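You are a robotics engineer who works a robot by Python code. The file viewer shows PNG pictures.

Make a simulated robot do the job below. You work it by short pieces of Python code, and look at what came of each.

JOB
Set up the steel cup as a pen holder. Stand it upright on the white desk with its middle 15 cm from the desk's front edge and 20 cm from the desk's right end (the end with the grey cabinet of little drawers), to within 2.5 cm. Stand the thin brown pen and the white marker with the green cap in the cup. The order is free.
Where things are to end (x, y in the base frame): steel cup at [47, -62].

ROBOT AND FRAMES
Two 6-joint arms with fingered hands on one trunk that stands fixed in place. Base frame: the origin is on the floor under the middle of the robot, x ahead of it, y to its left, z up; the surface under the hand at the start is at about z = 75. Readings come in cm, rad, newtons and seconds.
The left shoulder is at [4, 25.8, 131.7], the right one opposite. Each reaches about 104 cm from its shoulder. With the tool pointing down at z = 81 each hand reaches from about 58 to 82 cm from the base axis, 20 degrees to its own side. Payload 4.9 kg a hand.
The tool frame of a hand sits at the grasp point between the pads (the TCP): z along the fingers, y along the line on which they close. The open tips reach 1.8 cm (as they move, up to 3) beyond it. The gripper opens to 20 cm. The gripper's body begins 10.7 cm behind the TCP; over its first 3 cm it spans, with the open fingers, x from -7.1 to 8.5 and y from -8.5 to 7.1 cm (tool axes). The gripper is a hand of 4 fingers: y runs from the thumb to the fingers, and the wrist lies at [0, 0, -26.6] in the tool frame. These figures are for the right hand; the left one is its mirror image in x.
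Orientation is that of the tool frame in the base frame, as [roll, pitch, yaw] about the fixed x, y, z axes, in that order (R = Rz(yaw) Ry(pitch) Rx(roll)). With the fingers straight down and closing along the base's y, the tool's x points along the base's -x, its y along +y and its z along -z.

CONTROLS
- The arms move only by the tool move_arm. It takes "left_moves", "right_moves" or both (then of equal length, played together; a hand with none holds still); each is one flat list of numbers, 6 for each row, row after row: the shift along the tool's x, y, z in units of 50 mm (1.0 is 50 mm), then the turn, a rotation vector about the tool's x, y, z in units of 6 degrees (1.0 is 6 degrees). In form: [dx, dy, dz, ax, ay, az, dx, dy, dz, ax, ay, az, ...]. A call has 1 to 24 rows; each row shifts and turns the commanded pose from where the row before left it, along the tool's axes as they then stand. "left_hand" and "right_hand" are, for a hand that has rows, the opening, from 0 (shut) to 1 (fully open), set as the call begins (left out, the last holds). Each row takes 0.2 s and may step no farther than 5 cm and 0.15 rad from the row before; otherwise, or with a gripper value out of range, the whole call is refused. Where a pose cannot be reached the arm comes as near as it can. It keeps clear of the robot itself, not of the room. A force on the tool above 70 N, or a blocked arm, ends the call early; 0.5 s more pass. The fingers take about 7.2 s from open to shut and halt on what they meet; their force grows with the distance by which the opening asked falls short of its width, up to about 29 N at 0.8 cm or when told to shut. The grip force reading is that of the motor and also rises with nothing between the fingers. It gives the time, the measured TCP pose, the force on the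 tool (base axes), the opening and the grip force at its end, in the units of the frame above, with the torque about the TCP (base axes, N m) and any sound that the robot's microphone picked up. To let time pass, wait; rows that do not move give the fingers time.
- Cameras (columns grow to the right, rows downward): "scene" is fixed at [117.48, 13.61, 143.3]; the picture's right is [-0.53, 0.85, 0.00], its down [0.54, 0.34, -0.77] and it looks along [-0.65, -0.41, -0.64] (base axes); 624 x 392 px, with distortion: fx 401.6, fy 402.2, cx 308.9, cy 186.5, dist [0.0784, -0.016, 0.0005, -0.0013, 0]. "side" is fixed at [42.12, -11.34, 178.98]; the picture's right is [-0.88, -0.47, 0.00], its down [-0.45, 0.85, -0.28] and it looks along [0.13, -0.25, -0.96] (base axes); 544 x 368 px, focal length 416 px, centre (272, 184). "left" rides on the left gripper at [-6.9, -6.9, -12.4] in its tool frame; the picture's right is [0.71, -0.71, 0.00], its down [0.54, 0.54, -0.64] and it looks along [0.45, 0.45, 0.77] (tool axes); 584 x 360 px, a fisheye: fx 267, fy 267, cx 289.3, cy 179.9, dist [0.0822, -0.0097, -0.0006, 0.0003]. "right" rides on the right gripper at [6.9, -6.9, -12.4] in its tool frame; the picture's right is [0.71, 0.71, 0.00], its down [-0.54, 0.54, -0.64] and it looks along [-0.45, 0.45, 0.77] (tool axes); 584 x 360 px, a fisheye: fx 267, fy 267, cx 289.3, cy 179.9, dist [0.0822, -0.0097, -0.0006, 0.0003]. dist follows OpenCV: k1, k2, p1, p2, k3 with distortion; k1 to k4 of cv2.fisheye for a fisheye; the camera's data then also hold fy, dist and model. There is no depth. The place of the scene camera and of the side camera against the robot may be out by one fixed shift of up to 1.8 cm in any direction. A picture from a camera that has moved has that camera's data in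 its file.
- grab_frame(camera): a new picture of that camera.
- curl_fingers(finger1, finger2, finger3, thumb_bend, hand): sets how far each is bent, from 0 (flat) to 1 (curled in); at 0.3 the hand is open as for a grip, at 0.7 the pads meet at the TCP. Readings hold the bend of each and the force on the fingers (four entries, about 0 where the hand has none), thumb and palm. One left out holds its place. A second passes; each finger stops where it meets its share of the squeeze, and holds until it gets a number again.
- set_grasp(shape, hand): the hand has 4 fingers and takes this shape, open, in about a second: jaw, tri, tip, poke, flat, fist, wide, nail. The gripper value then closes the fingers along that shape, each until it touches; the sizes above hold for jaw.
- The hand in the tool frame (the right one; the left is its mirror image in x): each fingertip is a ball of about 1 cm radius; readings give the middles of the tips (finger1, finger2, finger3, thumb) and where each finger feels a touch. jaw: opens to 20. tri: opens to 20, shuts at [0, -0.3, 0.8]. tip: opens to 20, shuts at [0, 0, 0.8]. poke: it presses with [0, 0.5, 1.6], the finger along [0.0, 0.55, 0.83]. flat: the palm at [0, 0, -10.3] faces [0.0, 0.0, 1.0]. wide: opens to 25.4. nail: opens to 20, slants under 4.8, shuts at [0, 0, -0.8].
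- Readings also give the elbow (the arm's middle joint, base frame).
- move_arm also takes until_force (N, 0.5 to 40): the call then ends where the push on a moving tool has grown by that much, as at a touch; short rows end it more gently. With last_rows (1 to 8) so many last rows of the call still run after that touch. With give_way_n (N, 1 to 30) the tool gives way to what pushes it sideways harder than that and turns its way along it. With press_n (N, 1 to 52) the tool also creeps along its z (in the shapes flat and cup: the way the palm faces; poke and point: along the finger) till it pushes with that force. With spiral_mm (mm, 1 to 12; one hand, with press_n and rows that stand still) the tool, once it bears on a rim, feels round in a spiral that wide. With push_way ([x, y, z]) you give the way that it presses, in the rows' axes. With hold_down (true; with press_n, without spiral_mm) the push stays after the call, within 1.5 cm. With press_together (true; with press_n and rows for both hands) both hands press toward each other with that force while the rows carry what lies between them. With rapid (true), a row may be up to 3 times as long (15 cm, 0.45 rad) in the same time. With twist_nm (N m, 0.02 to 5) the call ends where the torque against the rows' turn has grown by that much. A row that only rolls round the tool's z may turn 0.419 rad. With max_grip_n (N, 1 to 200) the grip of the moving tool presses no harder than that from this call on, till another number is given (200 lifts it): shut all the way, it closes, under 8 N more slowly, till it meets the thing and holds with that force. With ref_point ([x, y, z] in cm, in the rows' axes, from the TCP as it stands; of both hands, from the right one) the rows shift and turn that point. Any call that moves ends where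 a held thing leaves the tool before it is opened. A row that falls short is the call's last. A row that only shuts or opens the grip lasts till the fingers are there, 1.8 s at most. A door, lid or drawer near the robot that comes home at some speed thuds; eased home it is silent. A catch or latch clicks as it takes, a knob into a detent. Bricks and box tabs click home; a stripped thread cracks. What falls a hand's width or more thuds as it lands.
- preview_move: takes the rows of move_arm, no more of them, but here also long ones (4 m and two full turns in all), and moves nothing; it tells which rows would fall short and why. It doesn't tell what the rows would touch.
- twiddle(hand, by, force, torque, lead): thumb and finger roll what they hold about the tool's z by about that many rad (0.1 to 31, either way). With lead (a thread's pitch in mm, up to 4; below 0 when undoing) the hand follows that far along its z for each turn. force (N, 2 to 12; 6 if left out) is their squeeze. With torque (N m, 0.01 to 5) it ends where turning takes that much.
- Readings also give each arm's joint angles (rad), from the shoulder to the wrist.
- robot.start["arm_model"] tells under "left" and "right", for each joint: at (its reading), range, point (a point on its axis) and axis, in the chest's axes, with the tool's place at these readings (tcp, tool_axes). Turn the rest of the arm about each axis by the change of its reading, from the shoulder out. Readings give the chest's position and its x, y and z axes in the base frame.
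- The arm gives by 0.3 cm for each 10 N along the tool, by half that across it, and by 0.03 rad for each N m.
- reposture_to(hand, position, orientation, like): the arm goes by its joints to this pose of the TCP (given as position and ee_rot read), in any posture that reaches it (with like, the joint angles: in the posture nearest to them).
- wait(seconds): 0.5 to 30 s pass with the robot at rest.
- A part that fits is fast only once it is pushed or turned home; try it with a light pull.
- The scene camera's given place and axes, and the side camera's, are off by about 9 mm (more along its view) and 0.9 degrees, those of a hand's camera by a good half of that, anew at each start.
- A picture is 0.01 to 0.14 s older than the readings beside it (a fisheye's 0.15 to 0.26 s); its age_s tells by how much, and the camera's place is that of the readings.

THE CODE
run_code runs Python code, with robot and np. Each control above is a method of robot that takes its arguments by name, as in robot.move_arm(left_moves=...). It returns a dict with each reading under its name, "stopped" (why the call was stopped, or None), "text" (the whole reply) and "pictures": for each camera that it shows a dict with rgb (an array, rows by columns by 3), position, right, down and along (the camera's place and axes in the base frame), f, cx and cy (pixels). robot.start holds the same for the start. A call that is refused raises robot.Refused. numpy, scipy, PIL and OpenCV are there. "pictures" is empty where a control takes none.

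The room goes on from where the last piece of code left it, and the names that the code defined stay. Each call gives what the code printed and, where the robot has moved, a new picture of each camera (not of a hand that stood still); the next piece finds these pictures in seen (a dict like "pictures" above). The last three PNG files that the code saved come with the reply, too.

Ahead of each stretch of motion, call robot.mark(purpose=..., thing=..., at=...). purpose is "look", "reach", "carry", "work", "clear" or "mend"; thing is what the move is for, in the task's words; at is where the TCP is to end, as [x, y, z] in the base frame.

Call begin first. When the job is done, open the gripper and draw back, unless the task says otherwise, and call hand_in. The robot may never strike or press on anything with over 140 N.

Request:
begin()

```text
The code runs in /workdir/runs/start0.
time: 0.0
left_position: [74.72, -4.51, 113.21]
left_ee_rot: [-3.138, 0.004, 2.644]
left_contact_force: [-0.1, 0.3, 0.3]
left_wrist_torque: [-0.01, 0.01, 0.01]
left_width: 19.97
left_grasp_force: 0.1
left_shape: jaw
left_bend: [0.3, 0.3, 0.3, 0.3]
left_finger forces: [0.0, 0.0, 0.0, 0.1, 0.0, 0.0]
left_fingertips: [[-10.95, -0.05, 0.77], [0.03, 11.05, 0.81], [10.99, -0.01, 0.79], [-0.1, -10.99, 0.82]]
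left_joint angles: [1.539, -0.407, 0.0, 0.258, 2.32, 2.255, -2.477]
left_elbow: [38.28, 11.04, 134.07]
right_position: [45.83, -52.14, 106.09]
right_ee_rot: [-3.141, 0.0, 2.638]
right_contact_force: [0.3, -0.4, 1.1]
right_wrist_torque: [0.04, 0.0, -0.03]
right_width: 19.98
right_grasp_force: 0.0
right_shape: jaw
right_bend: [0.3, 0.3, 0.3, 0.3]
right_finger forces: [0.0, 0.0, 0.0, 0.1, 0.1, 0.0]
right_fingertips: [[10.92, -0.04, 0.79], [-0.01, 10.97, 0.75], [-10.94, -0.04, 0.78], [-0.02, -10.97, 0.82]]
right_joint angles: [-0.045, 1.682, 0.0, 1.929, -2.044, 1.798, 1.868]
right_elbow: [7.34, -62.62, 135.68]
chest position: [-0.02, -0.12, 131.62]
chest axes: [[1.0, 0.0, 0.0], [0.0, 1.0, 0.0], [0.0, 0.0, 1.0]]
at 0 s; pictures: scene, right, left, side
```

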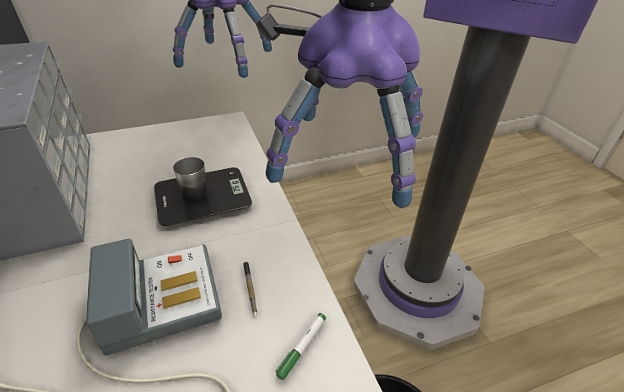

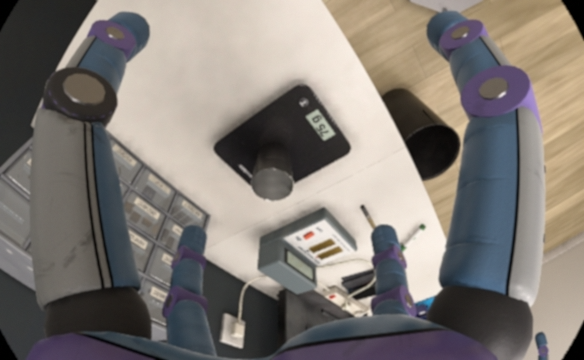

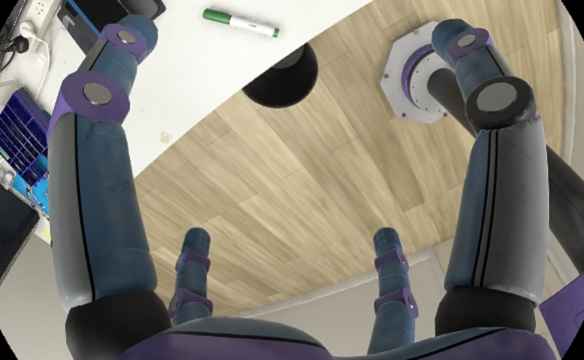

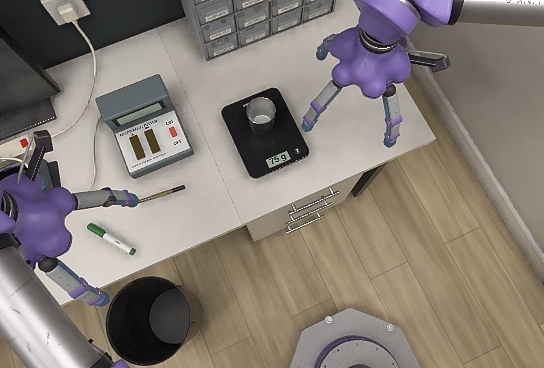

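```python
import cv2, numpy as np
from PIL import Image
S=robot.start
print(S.keys())
P=S['pictures']
for k,v in P.items():
    print(k,{a:(b if a!='rgb' else b.shape) for a,b in v.items()})
print(S['arm_model'])
def save(name,rgb,box=None,s=3):
    im=Image.fromarray(rgb.astype(np.uint8))
    if box: im=im.crop(box)
    im=im.resize((im.width*s,im.height*s),Image.LANCZOS); im.save(name)
save('scene.png',P['scene']['rgb'],s=3)
save('side.png',P['side']['rgb'],s=3)
save('right.png',P['right']['rgb'],s=3)
```

```text
dict_keys(['stopped', 'text', 'time', 'left_position', 'left_ee_rot', 'left_contact_force', 'left_wrist_torque', 'left_width', 'left_grasp_force', 'left_shape', 'left_bend', 'left_finger forces', 'left_fingertips', 'left_joint angles', 'left_elbow', 'right_position', 'right_ee_rot', 'right_contact_force', 'right_wrist_torque', 'right_width', 'right_grasp_force', 'right_shape', 'right_bend', 'right_finger forces', 'right_fingertips', 'right_joint angles', 'right_elbow', 'chest position', 'chest axes', 'pictures', 'arm_model'])
scene {'position': array([117.48,  13.61, 143.3 ]), 'right': array([-0.5314,  0.8471,  0.    ]), 'down': array([ 0.5379,  0.3375, -0.7725]), 'along': array([-0.6544, -0.4105, -0.635 ]), 'f': 401.6, 'cx': 308.9, 'cy': 186.5, 'fy': 402.2, 'dist': array([ 0.0784, -0.016 ,  0.0005, -0.0013,  0.    ]), 'model': 'radial', 'age_s': 0.027, 'rgb': (392, 624, 3)}
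right {'position': array([ 36.46, -54.92, 118.45]), 'right': array([-2.806e-01,  9.598e-01, -8.000e-04]), 'down': array([0.7343, 0.2152, 0.6438]), 'along': array([ 0.6181,  0.1801, -0.7651]), 'f': 267.0, 'cx': 289.3, 'cy': 179.9, 'fy': 267.0, 'dist': array([ 0.0822, -0.0097, -0.0006,  0.0003]), 'model': 'fisheye', 'age_s': 0.171, 'rgb': (360, 584, 3)}
left {'position': array([ 77.33, -14.02, 125.5 ]), 'right': array([-0.9586, -0.285 , -0.0012]), 'down': array([-0.2198,  0.7366,  0.6397]), 'along': array([-0.1813,  0.6134, -0.7686]), 'f': 267.0, 'cx': 289.3, 'cy': 179.9, 'fy': 267.0, 'dist': array([ 0.0822, -0.0097, -0.0006,  0.0003]), 'model': 'fisheye', 'age_s': 0.199, 'rgb': (360, 584, 3)}
side {'position': array([ 42.12, -11.34, 178.98]), 'right': array([-0.8842, -0.4671,  0.    ]), 'down': array([-0.4482,  0.8485, -0.2813]), 'along': array([ 0.1314, -0.2487, -0.9596]), 'f': 415.7, 'cx': 272.0, 'cy': 184.0, 'age_s': 0.02, 'rgb': (368, 544, 3)}
{'left': {'at': [1.53938, -0.40684, 0.0, 0.25813, 2.31937, 2.25566, -2.47627], 'range': [[-1.15192, 2.96706], [-0.40143, 2.56563], [0.0, 0.0], [0.03491, 2.51327], [-2.86234, 2.86234], [-2.86234, 2.86234], [-3.00197, 3.00197]], 'point': [[4.0, 18.16, 0.0], [4.0, 25.81, 0.0], [14.28, 21.38, -0.32], [38.36, 11.05, 2.2], [50.43, 5.85, 1.9], [74.66, -4.5, 8.04], [74.67, -4.52, 2.54]], 'axis': [[0.0, -1.0, 0.0], [0.0315, 0.0, 0.9995], [0.0, 0.0, 0.0], [-0.3954, -0.9184, 0.0125], [-0.8956, 0.3825, -0.2272], [-0.3443, 0.7966, 0.4969], [-0.002, 0.0033, 1.0]], 'slides': [False, False, False, False, False, False, False], 'tcp': [74.71, -4.59, -18.53], 'tool_axes': [[-0.8786, 0.4776, -0.0034], [0.4776, 0.8786, -0.0019], [0.002, -0.0033, -1.0]]}, 'right': {'at': [-0.0459, 1.68162, 0.0, 1.92876, -2.04413, 1.79734, 1.8682], 'range': [[-1.15192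, 2.96706], [-0.40143, 2.56563], [0.0, 0.0], [0.03491, 2.51327], [-2.86234, 2.86234], [-2.86234, 2.86234], [-3.00197, 3.00197]], 'point': [[4.0, -18.17, 0.0], [4.0, -25.81, 0.0], [4.06, -36.94, 1.24], [7.46, -62.9, 3.97], [20.51, -61.52, 3.22], [45.78, -52.1, 1.01], [45.78, -52.1, -4.49]], 'axis': [[0.0, -1.0, 0.0], [-0.9989, 0.0, 0.0459], [0.0, 0.0, 0.0], [0.0457, 0.1107, 0.9928], [0.9339, 0.3482, -0.0818], [0.1757, 0.8479, -0.5002], [0.0, 0.0, -1.0]], 'slides': [False, False, False, False, False, False, False], 'tcp': [45.78, -52.1, -25.56], 'tool_axes': [[-0.8768, 0.4809, 0.0001], [0.4809, 0.8768, 0.0], [0.0, 0.0, -1.0]]}}
at 0 s; pictures: scene.png, side.png, right.png
```

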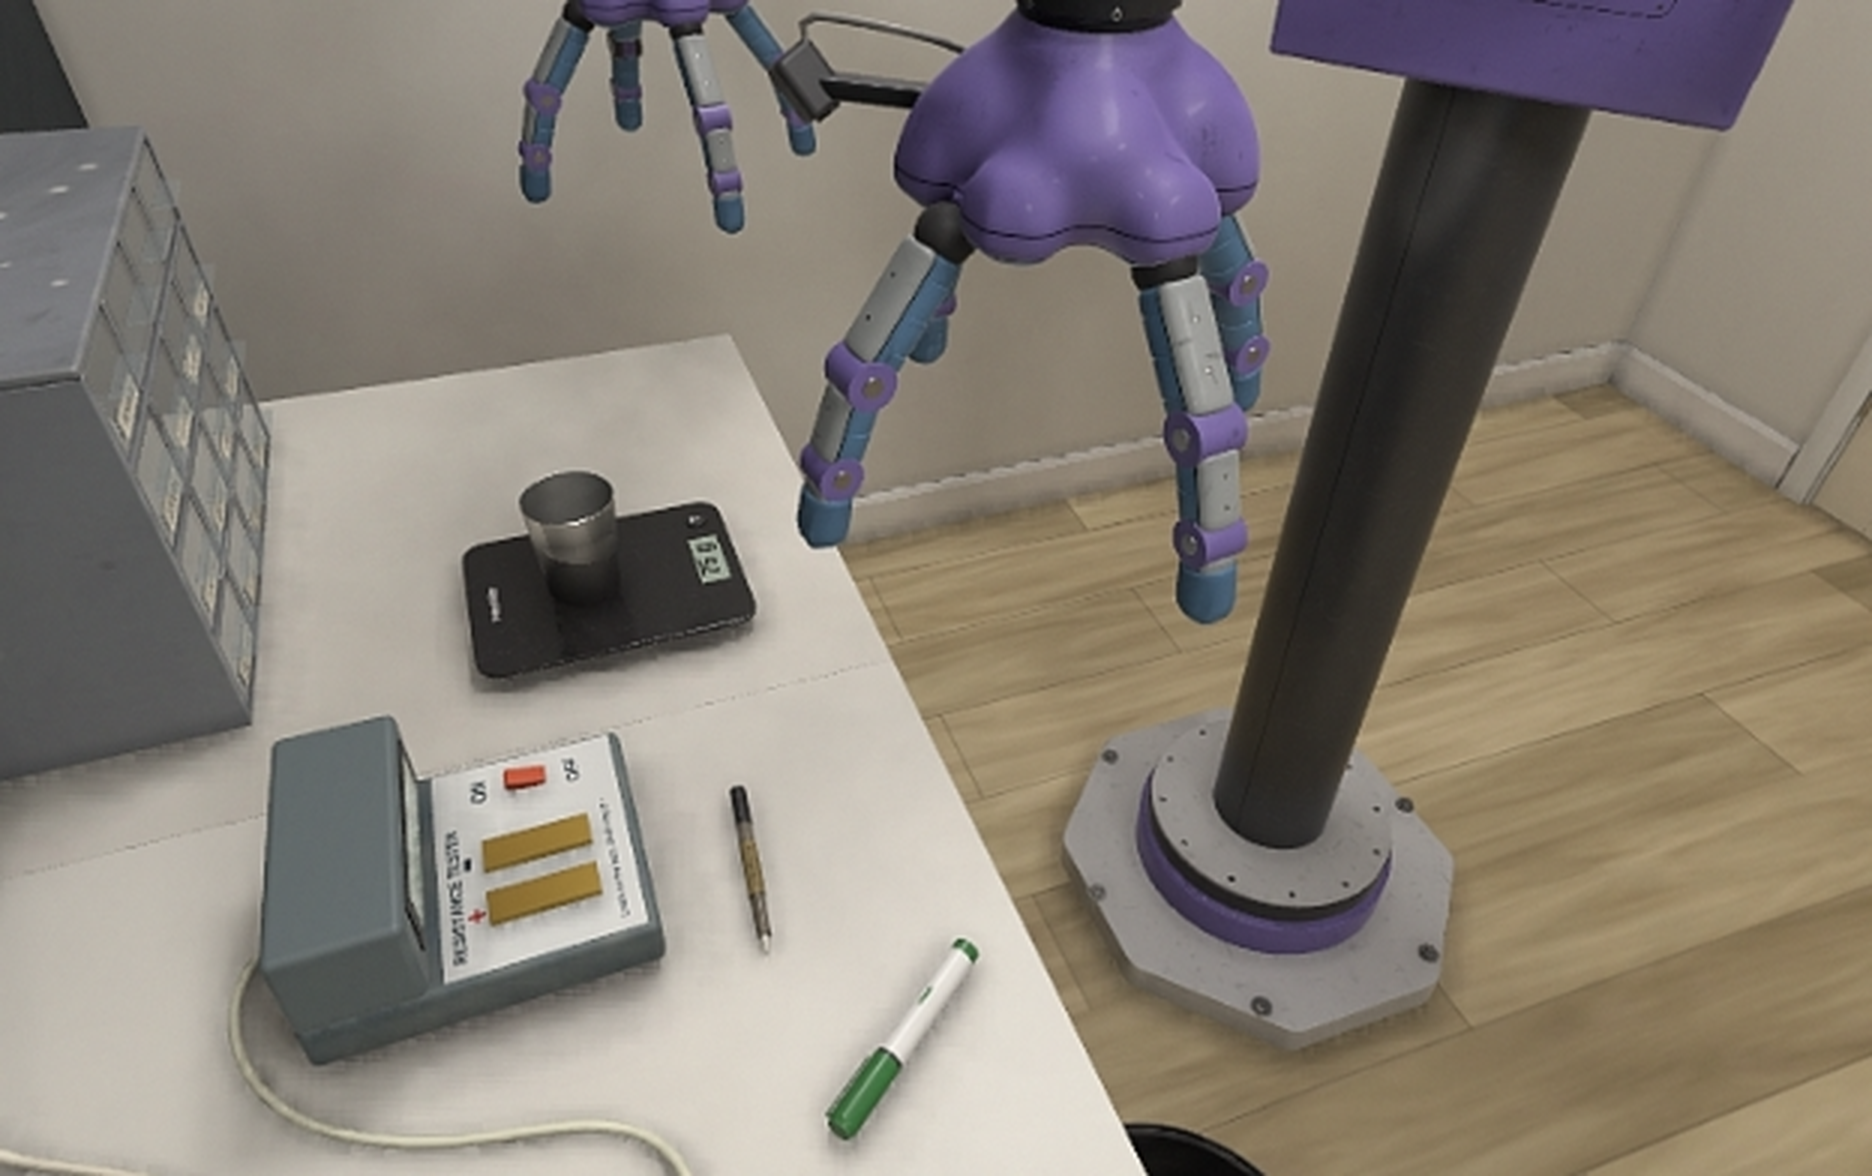

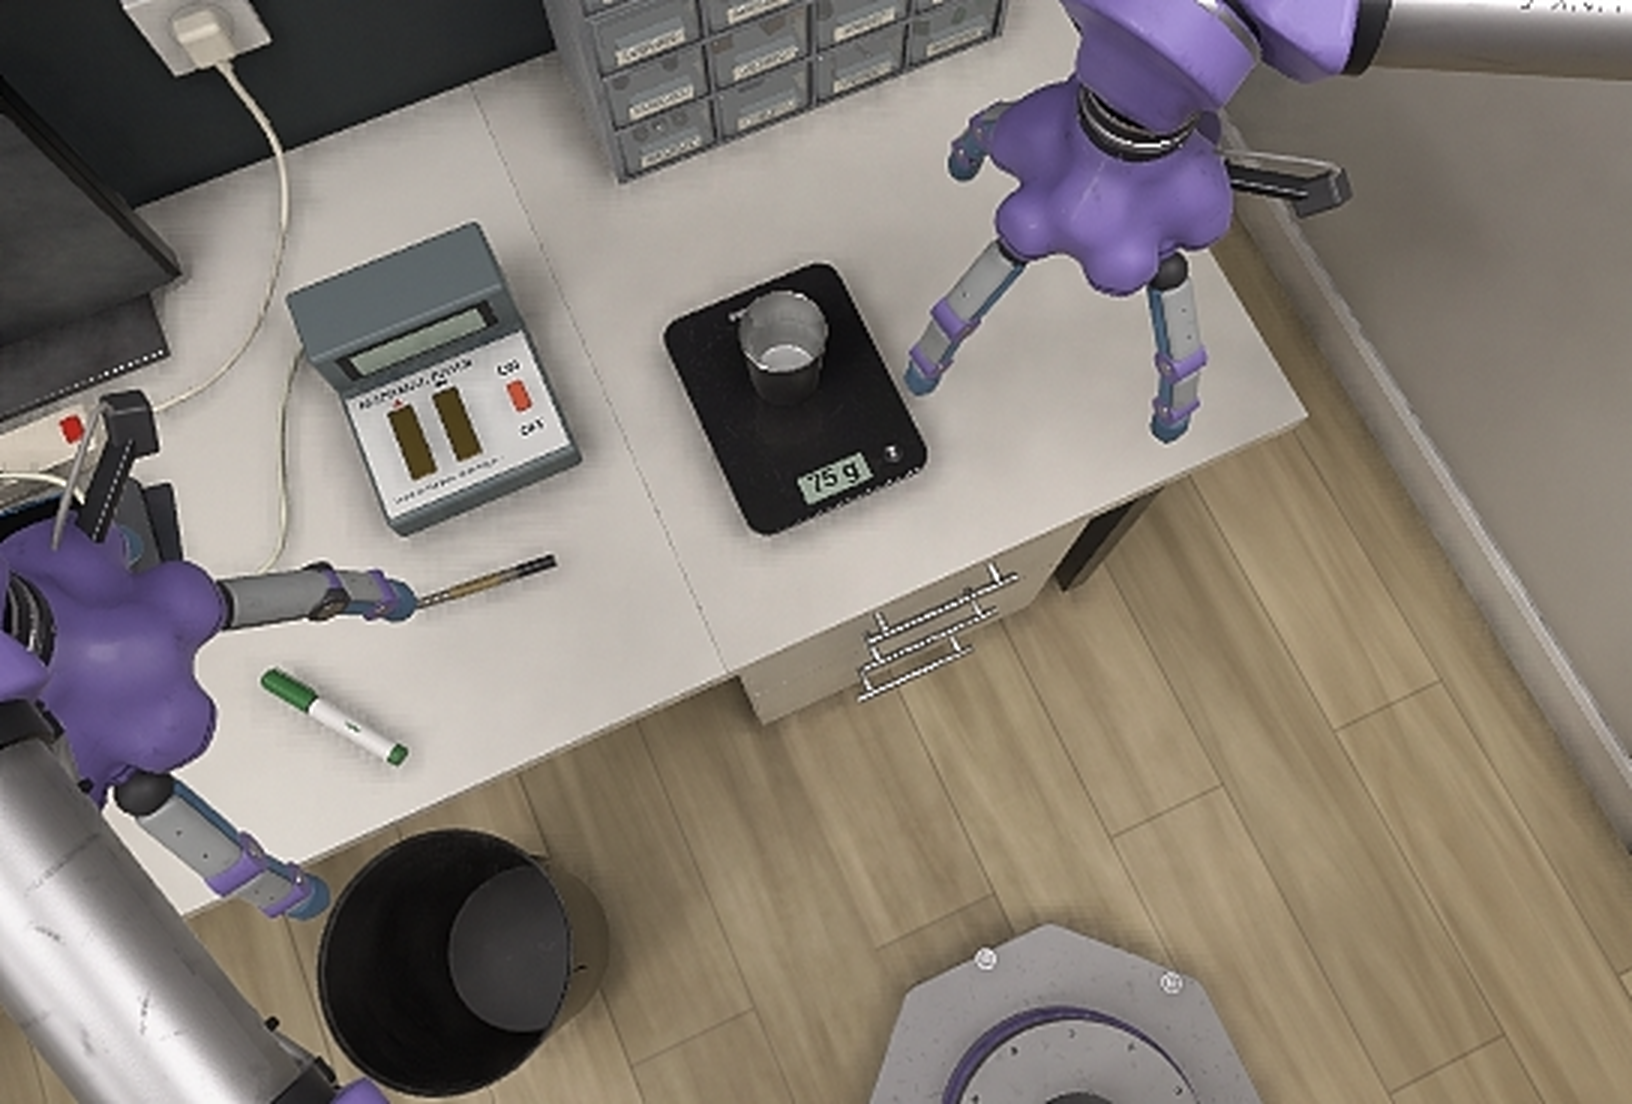

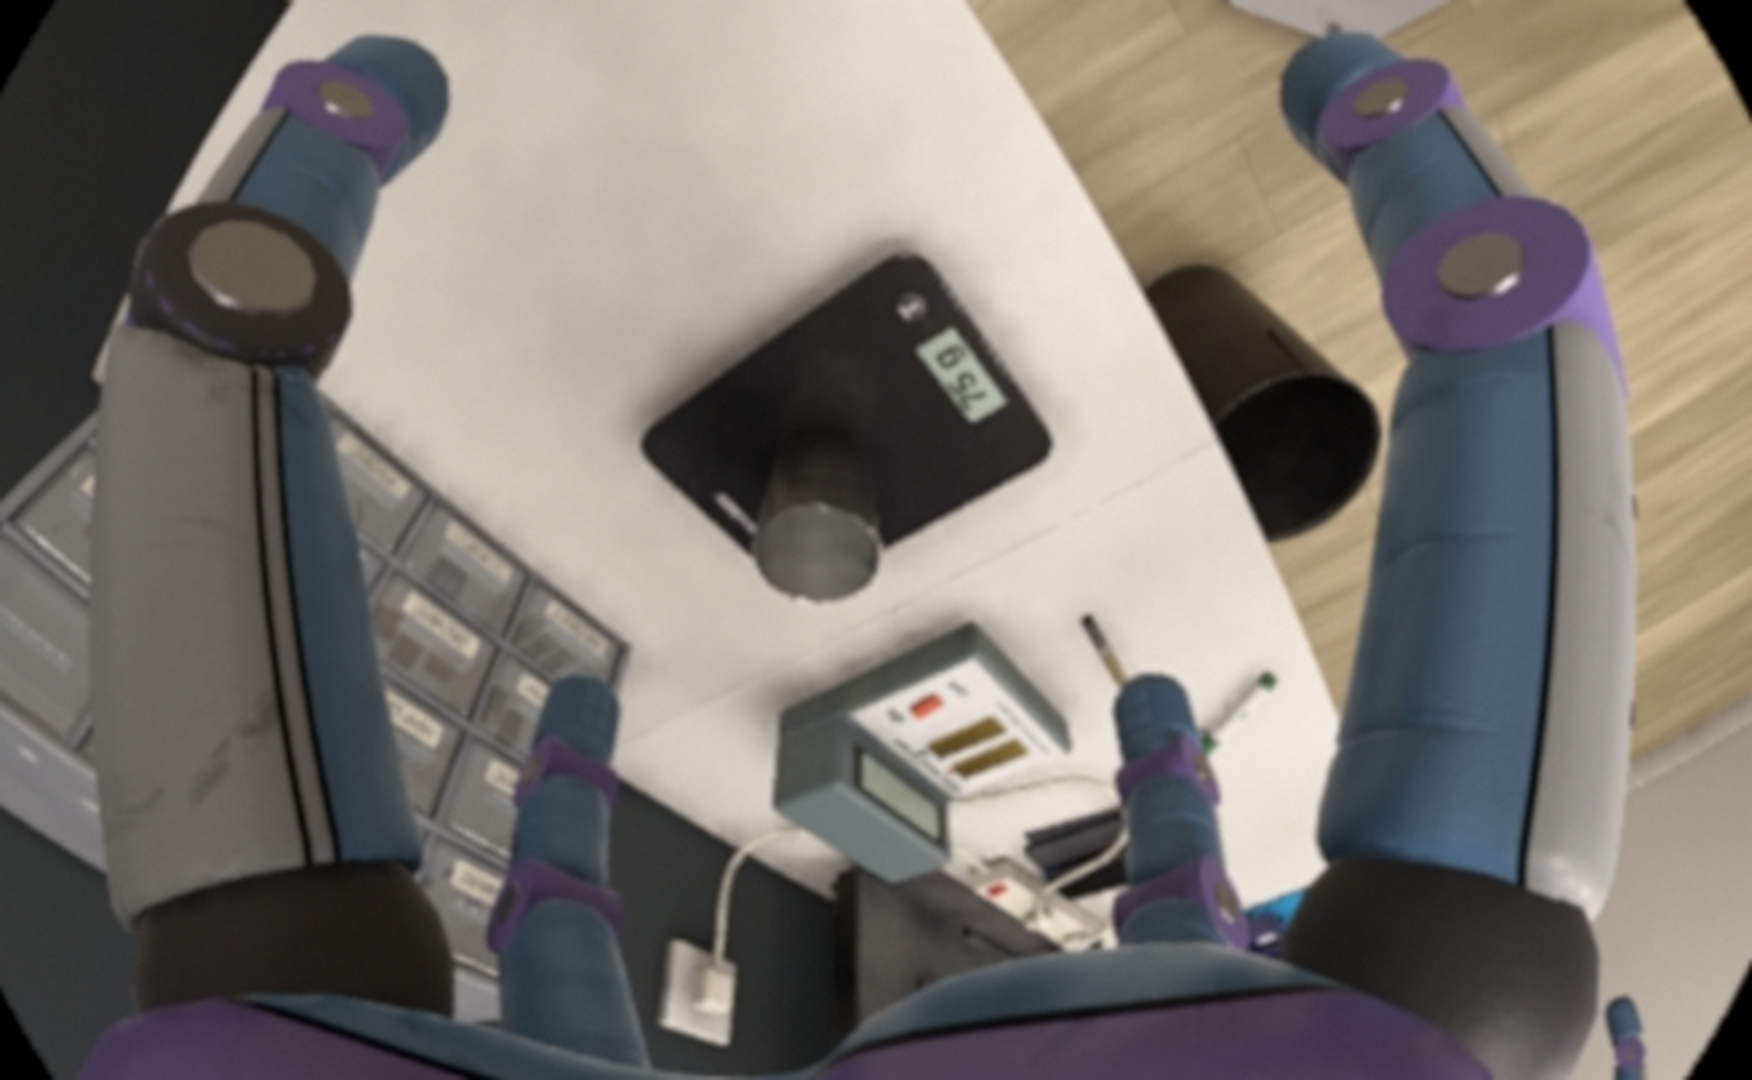

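```python
from scipy.spatial.transform import Rotation as Rot
from scipy.optimize import least_squares
np.set_printoptions(precision=2,suppress=True)
def Kof(c): return np.array([[c['f'],0,c['cx']],[0,c.get('fy',c['f']),c['cy']],[0,0,1.]])
def Rof(c): return np.array([c['right'],c['down'],c['along']]).T
def ray(c,u,v):
    p=np.array([[[u,v]]],float)
    m=c.get('model')
    if m=='fisheye': n=cv2.fisheye.undistortPoints(p,Kof(c),np.array(c['dist'],float))[0,0]
    elif m: n=cv2.undistortPoints(p,Kof(c),np.array(c['dist'],float))[0,0]
    else: n=np.array([(u-c['cx'])/c['f'],(v-c['cy'])/c['f']])
    d=Rof(c)@np.array([n[0],n[1],1]); return np.array(c['position'],float),d/np.linalg.norm(d)
def proj(c,X):
    X=np.atleast_2d(np.array(X,float)); q=(X-c['position'])@Rof(c)
    m=c.get('model')
    if m=='fisheye': return cv2.fisheye.projectPoints(q[None],np.zeros(3),np.zeros(3),Kof(c),np.array(c['dist'],float))[0].reshape(-1,2)
    d=np.array(c['dist'],float) if m else np.zeros(5)
    return cv2.projectPoints(q,np.zeros(3),np.zeros(3),Kof(c),d)[0].reshape(-1,2)
def onz(c,u,v,z):
    o,d=ray(c,u,v); return o+d*(z-o[2])/d[2]
def tri(obs):
    A=np.zeros((3,3));b=np.zeros(3);rs=[]
    for c,u,v in obs:
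        o,d=ray(c,u,v);M=np.eye(3)-np.outer(d,d);A+=M;b+=M@o;rs.append((o,M))
    x=np.linalg.solve(A,b); return x,[round(float(np.linalg.norm(M@(x-o))),2) for o,M in rs]
sc,sd,rc,lc=P['scene'],P['side'],P['right'],P['left']
def t3(**k): return tri([(P[n],u/3-.5,v/3-.5) for n,(u,v) in k.items()])
feat={
'rim':dict(scene=(567,498),side=(784,331),right=(817,553)),
'pen_back':dict(scene=(737,788),side=(555,561),right=(1085,617)),
'mark_end':dict(scene=(968,943),side=(405,758),right=(1270,677),left=(279*3,33.5*3)),
'mark_cap':dict(scene=(838,1132),side=(264,677),left=(204*3,13.5*3)),
'corner':dict(scene=(730,335),side=(1307,415)),
'red':dict(scene=(524,776),side=(518,396),right=(927,706)),
'btn':dict(scene=(696,520),side=(893,454),right=(909,307)),
'seam':dict(scene=(893,660),side=(729,672),right=(1218,440)),
'cab':dict(scene=(249,723),side=(621,183),right=(629,645)),
}
for k,v in feat.items(): print(k,*t3(**v))
save('left.png',lc['rgb'],s=3)
save('a.png',sc['rgb'],(150,140,270,240),10)
save('b.png',sd['rgb'],(210,80,320,190),10)
```

```text
rim [ 66.14 -50.87  85.51] [1.41, 0.31, 1.71]
pen_back [ 75.7  -27.13  75.12] [1.46, 0.43, 1.67]
mark_end [77.52 -6.59 75.44] [1.59, 0.65, 1.26, 0.86]
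mark_cap [91.87 -7.01 75.62] [1.14, 0.41, 1.33]
corner [ 23.71 -71.42  74.33] [0.74, 0.74]
red [ 85.04 -37.48  79.14] [1.42, 0.35, 1.74]
btn [ 54.37 -48.91  76.77] [1.52, 0.14, 1.62]
seam [ 57.83 -25.58  74.59] [1.42, 0.33, 1.67]
cab [ 90.01 -61.87  74.77] [1.46, 0.28, 1.74]
at 0 s; pictures: left.png, a.png, b.png
```

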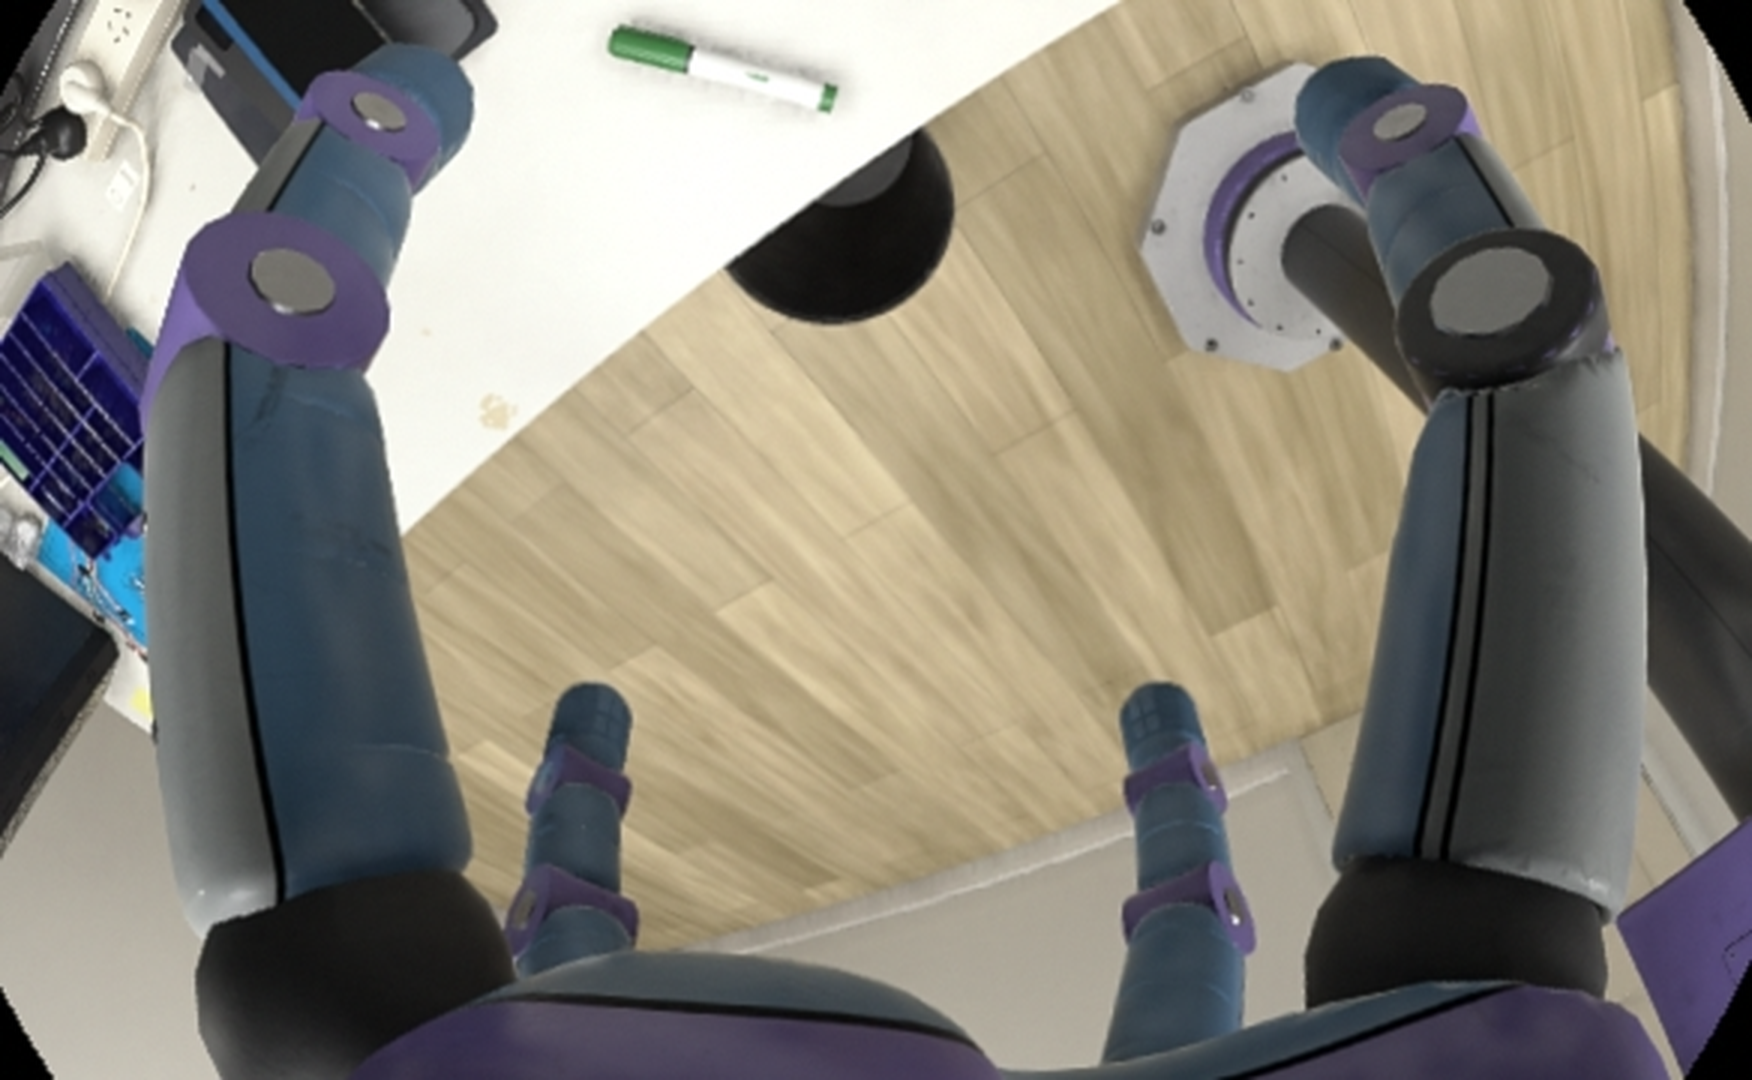

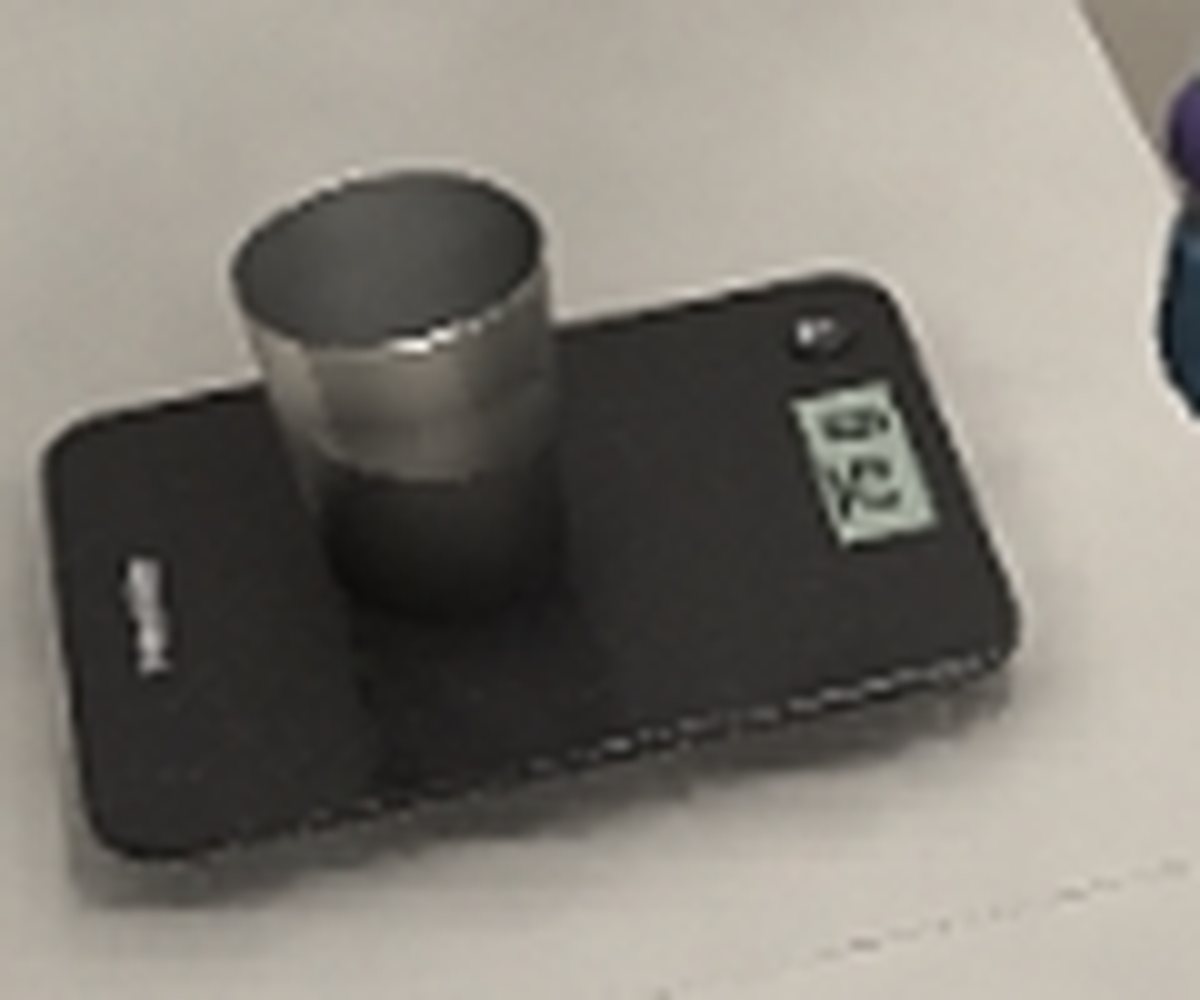

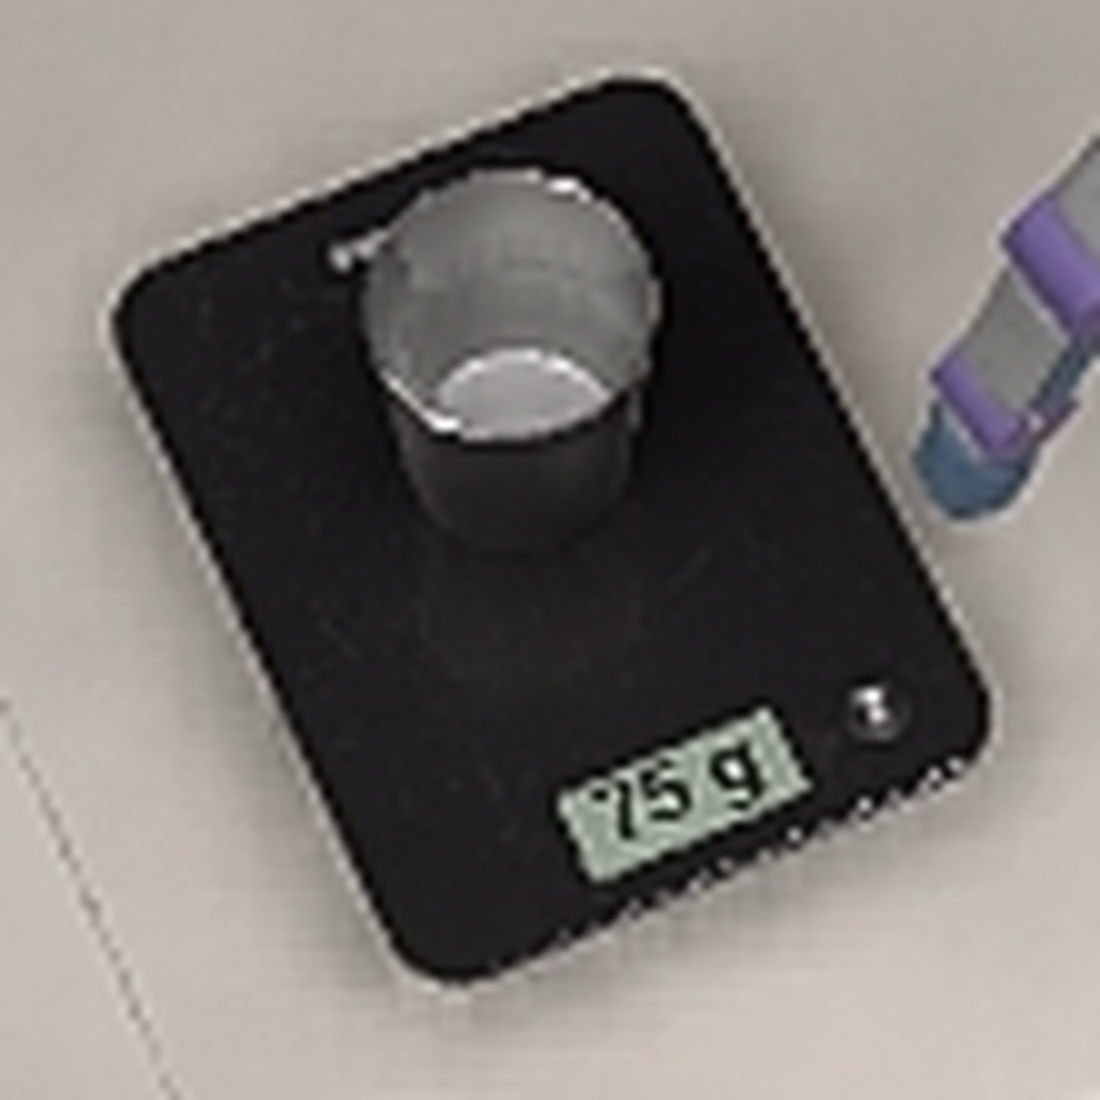

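```python
from PIL import ImageDraw
def pose(r,h): return np.array(r[h+'_position'],float),Rot.from_euler('xyz',r[h+'_ee_rot']).as_matrix()
def tips(r,h):
    p,R=pose(r,h); return p+np.array(r[h+'_fingertips'])@R.T
TR,TL=tips(S,'right'),tips(S,'left')
print(TR,TL)
def montage(name,items,w=20,s=10,cols=4):
    n=len(items); rows=(n+cols-1)//cols
    M=Image.new('RGB',(cols*2*w*s,rows*2*w*s))
    for i,(lab,c,(u,v)) in enumerate(items):
        x0,y0=int(round(u))-w,int(round(v))-w
        im=Image.fromarray(c['rgb'].astype(np.uint8)).crop((x0,y0,x0+2*w,y0+2*w)).resize((2*w*s,2*w*s),Image.BICUBIC)
        d=ImageDraw.Draw(im); x,y=(u-x0+.5)*s,(v-y0+.5)*s
        d.line((x-6,y,x+6,y),fill='red');d.line((x,y-6,x,y+6),fill='red')
        d.text((3,3),f"{lab} {u:.1f},{v:.1f}",fill='yellow')
        M.paste(im,((i%cols)*2*w*s,(i//cols)*2*w*s))
        print(lab,'pix',round(u,1),round(v,1),'at montage',round(x+(i%cols)*2*w*s),round(y+(i//cols)*2*w*s))
    M.save(name)
for nm,c in (('scene',sc),('side',sd)):
    montage(nm+'_t.png',[(f'R{i}',c,proj(c,TR[i])[0]) for i in range(4)]+[(f'L{i}',c,proj(c,TL[i])[0]) for i in range(4)])
montage('h_t.png',[(f'R{i}',rc,proj(rc,TR[i])[0]) for i in range(4)]+[(f'L{i}',lc,proj(lc,TL[i])[0]) for i in range(4)],w=40,s=5)
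```

```text
[[ 36.25 -46.91 105.3 ]
 [ 51.13 -42.54 105.33]
 [ 55.39 -57.45 105.31]
 [ 40.55 -61.76 105.28]] [[ 84.32  -9.78 112.48]
 [ 79.97   5.21 112.36]
 [ 65.06   0.72 112.38]
 [ 69.56 -14.22 112.43]]
R0 pix 276.7 48.4 at montage 202 209
R1 pix 253.9 73.3 at montage 604 208
R2 pix 190.9 64.9 at montage 1004 204
R3 pix 220.2 41.8 at montage 1407 203
L0 pix 291.6 171.3 at montage 201 608
L1 pix 417.4 194.1 at montage 609 606
L2 pix 424.5 127.3 at montage 1000 608
L3 pix 321.1 113.4 at montage 1406 609
R0 pix 387.1 148.0 at montage 206 205
R1 pix 306.5 132.9 at montage 610 204
R2 pix 320.6 63.3 at montage 1001 208
R3 pix 396.8 77.2 at montage 1403 207
L0 pix 42.7 190.7 at montage 202 602
L1 pix 7.7 285.5 at montage 602 600
L2 pix 103.5 305.5 at montage 1010 600
L3 pix 132.3 208.2 at montage 1408 607
R0 pix 443.2 43.1 at montage 204 203
R1 pix 382.4 239.7 at montage 604 201
R2 pix 196.5 238.6 at montage 1000 201
R3 pix 136.6 42.2 at montage 1401 203
L0 pix 132.4 45.9 at montage 205 602
L1 pix 194.2 241.5 at montage 603 600
L2 pix 380.0 241.7 at montage 1002 601
L3 pix 439.7 43.8 at montage 1401 602
at 0 s; pictures: scene_t.png, side_t.png, h_t.png
```

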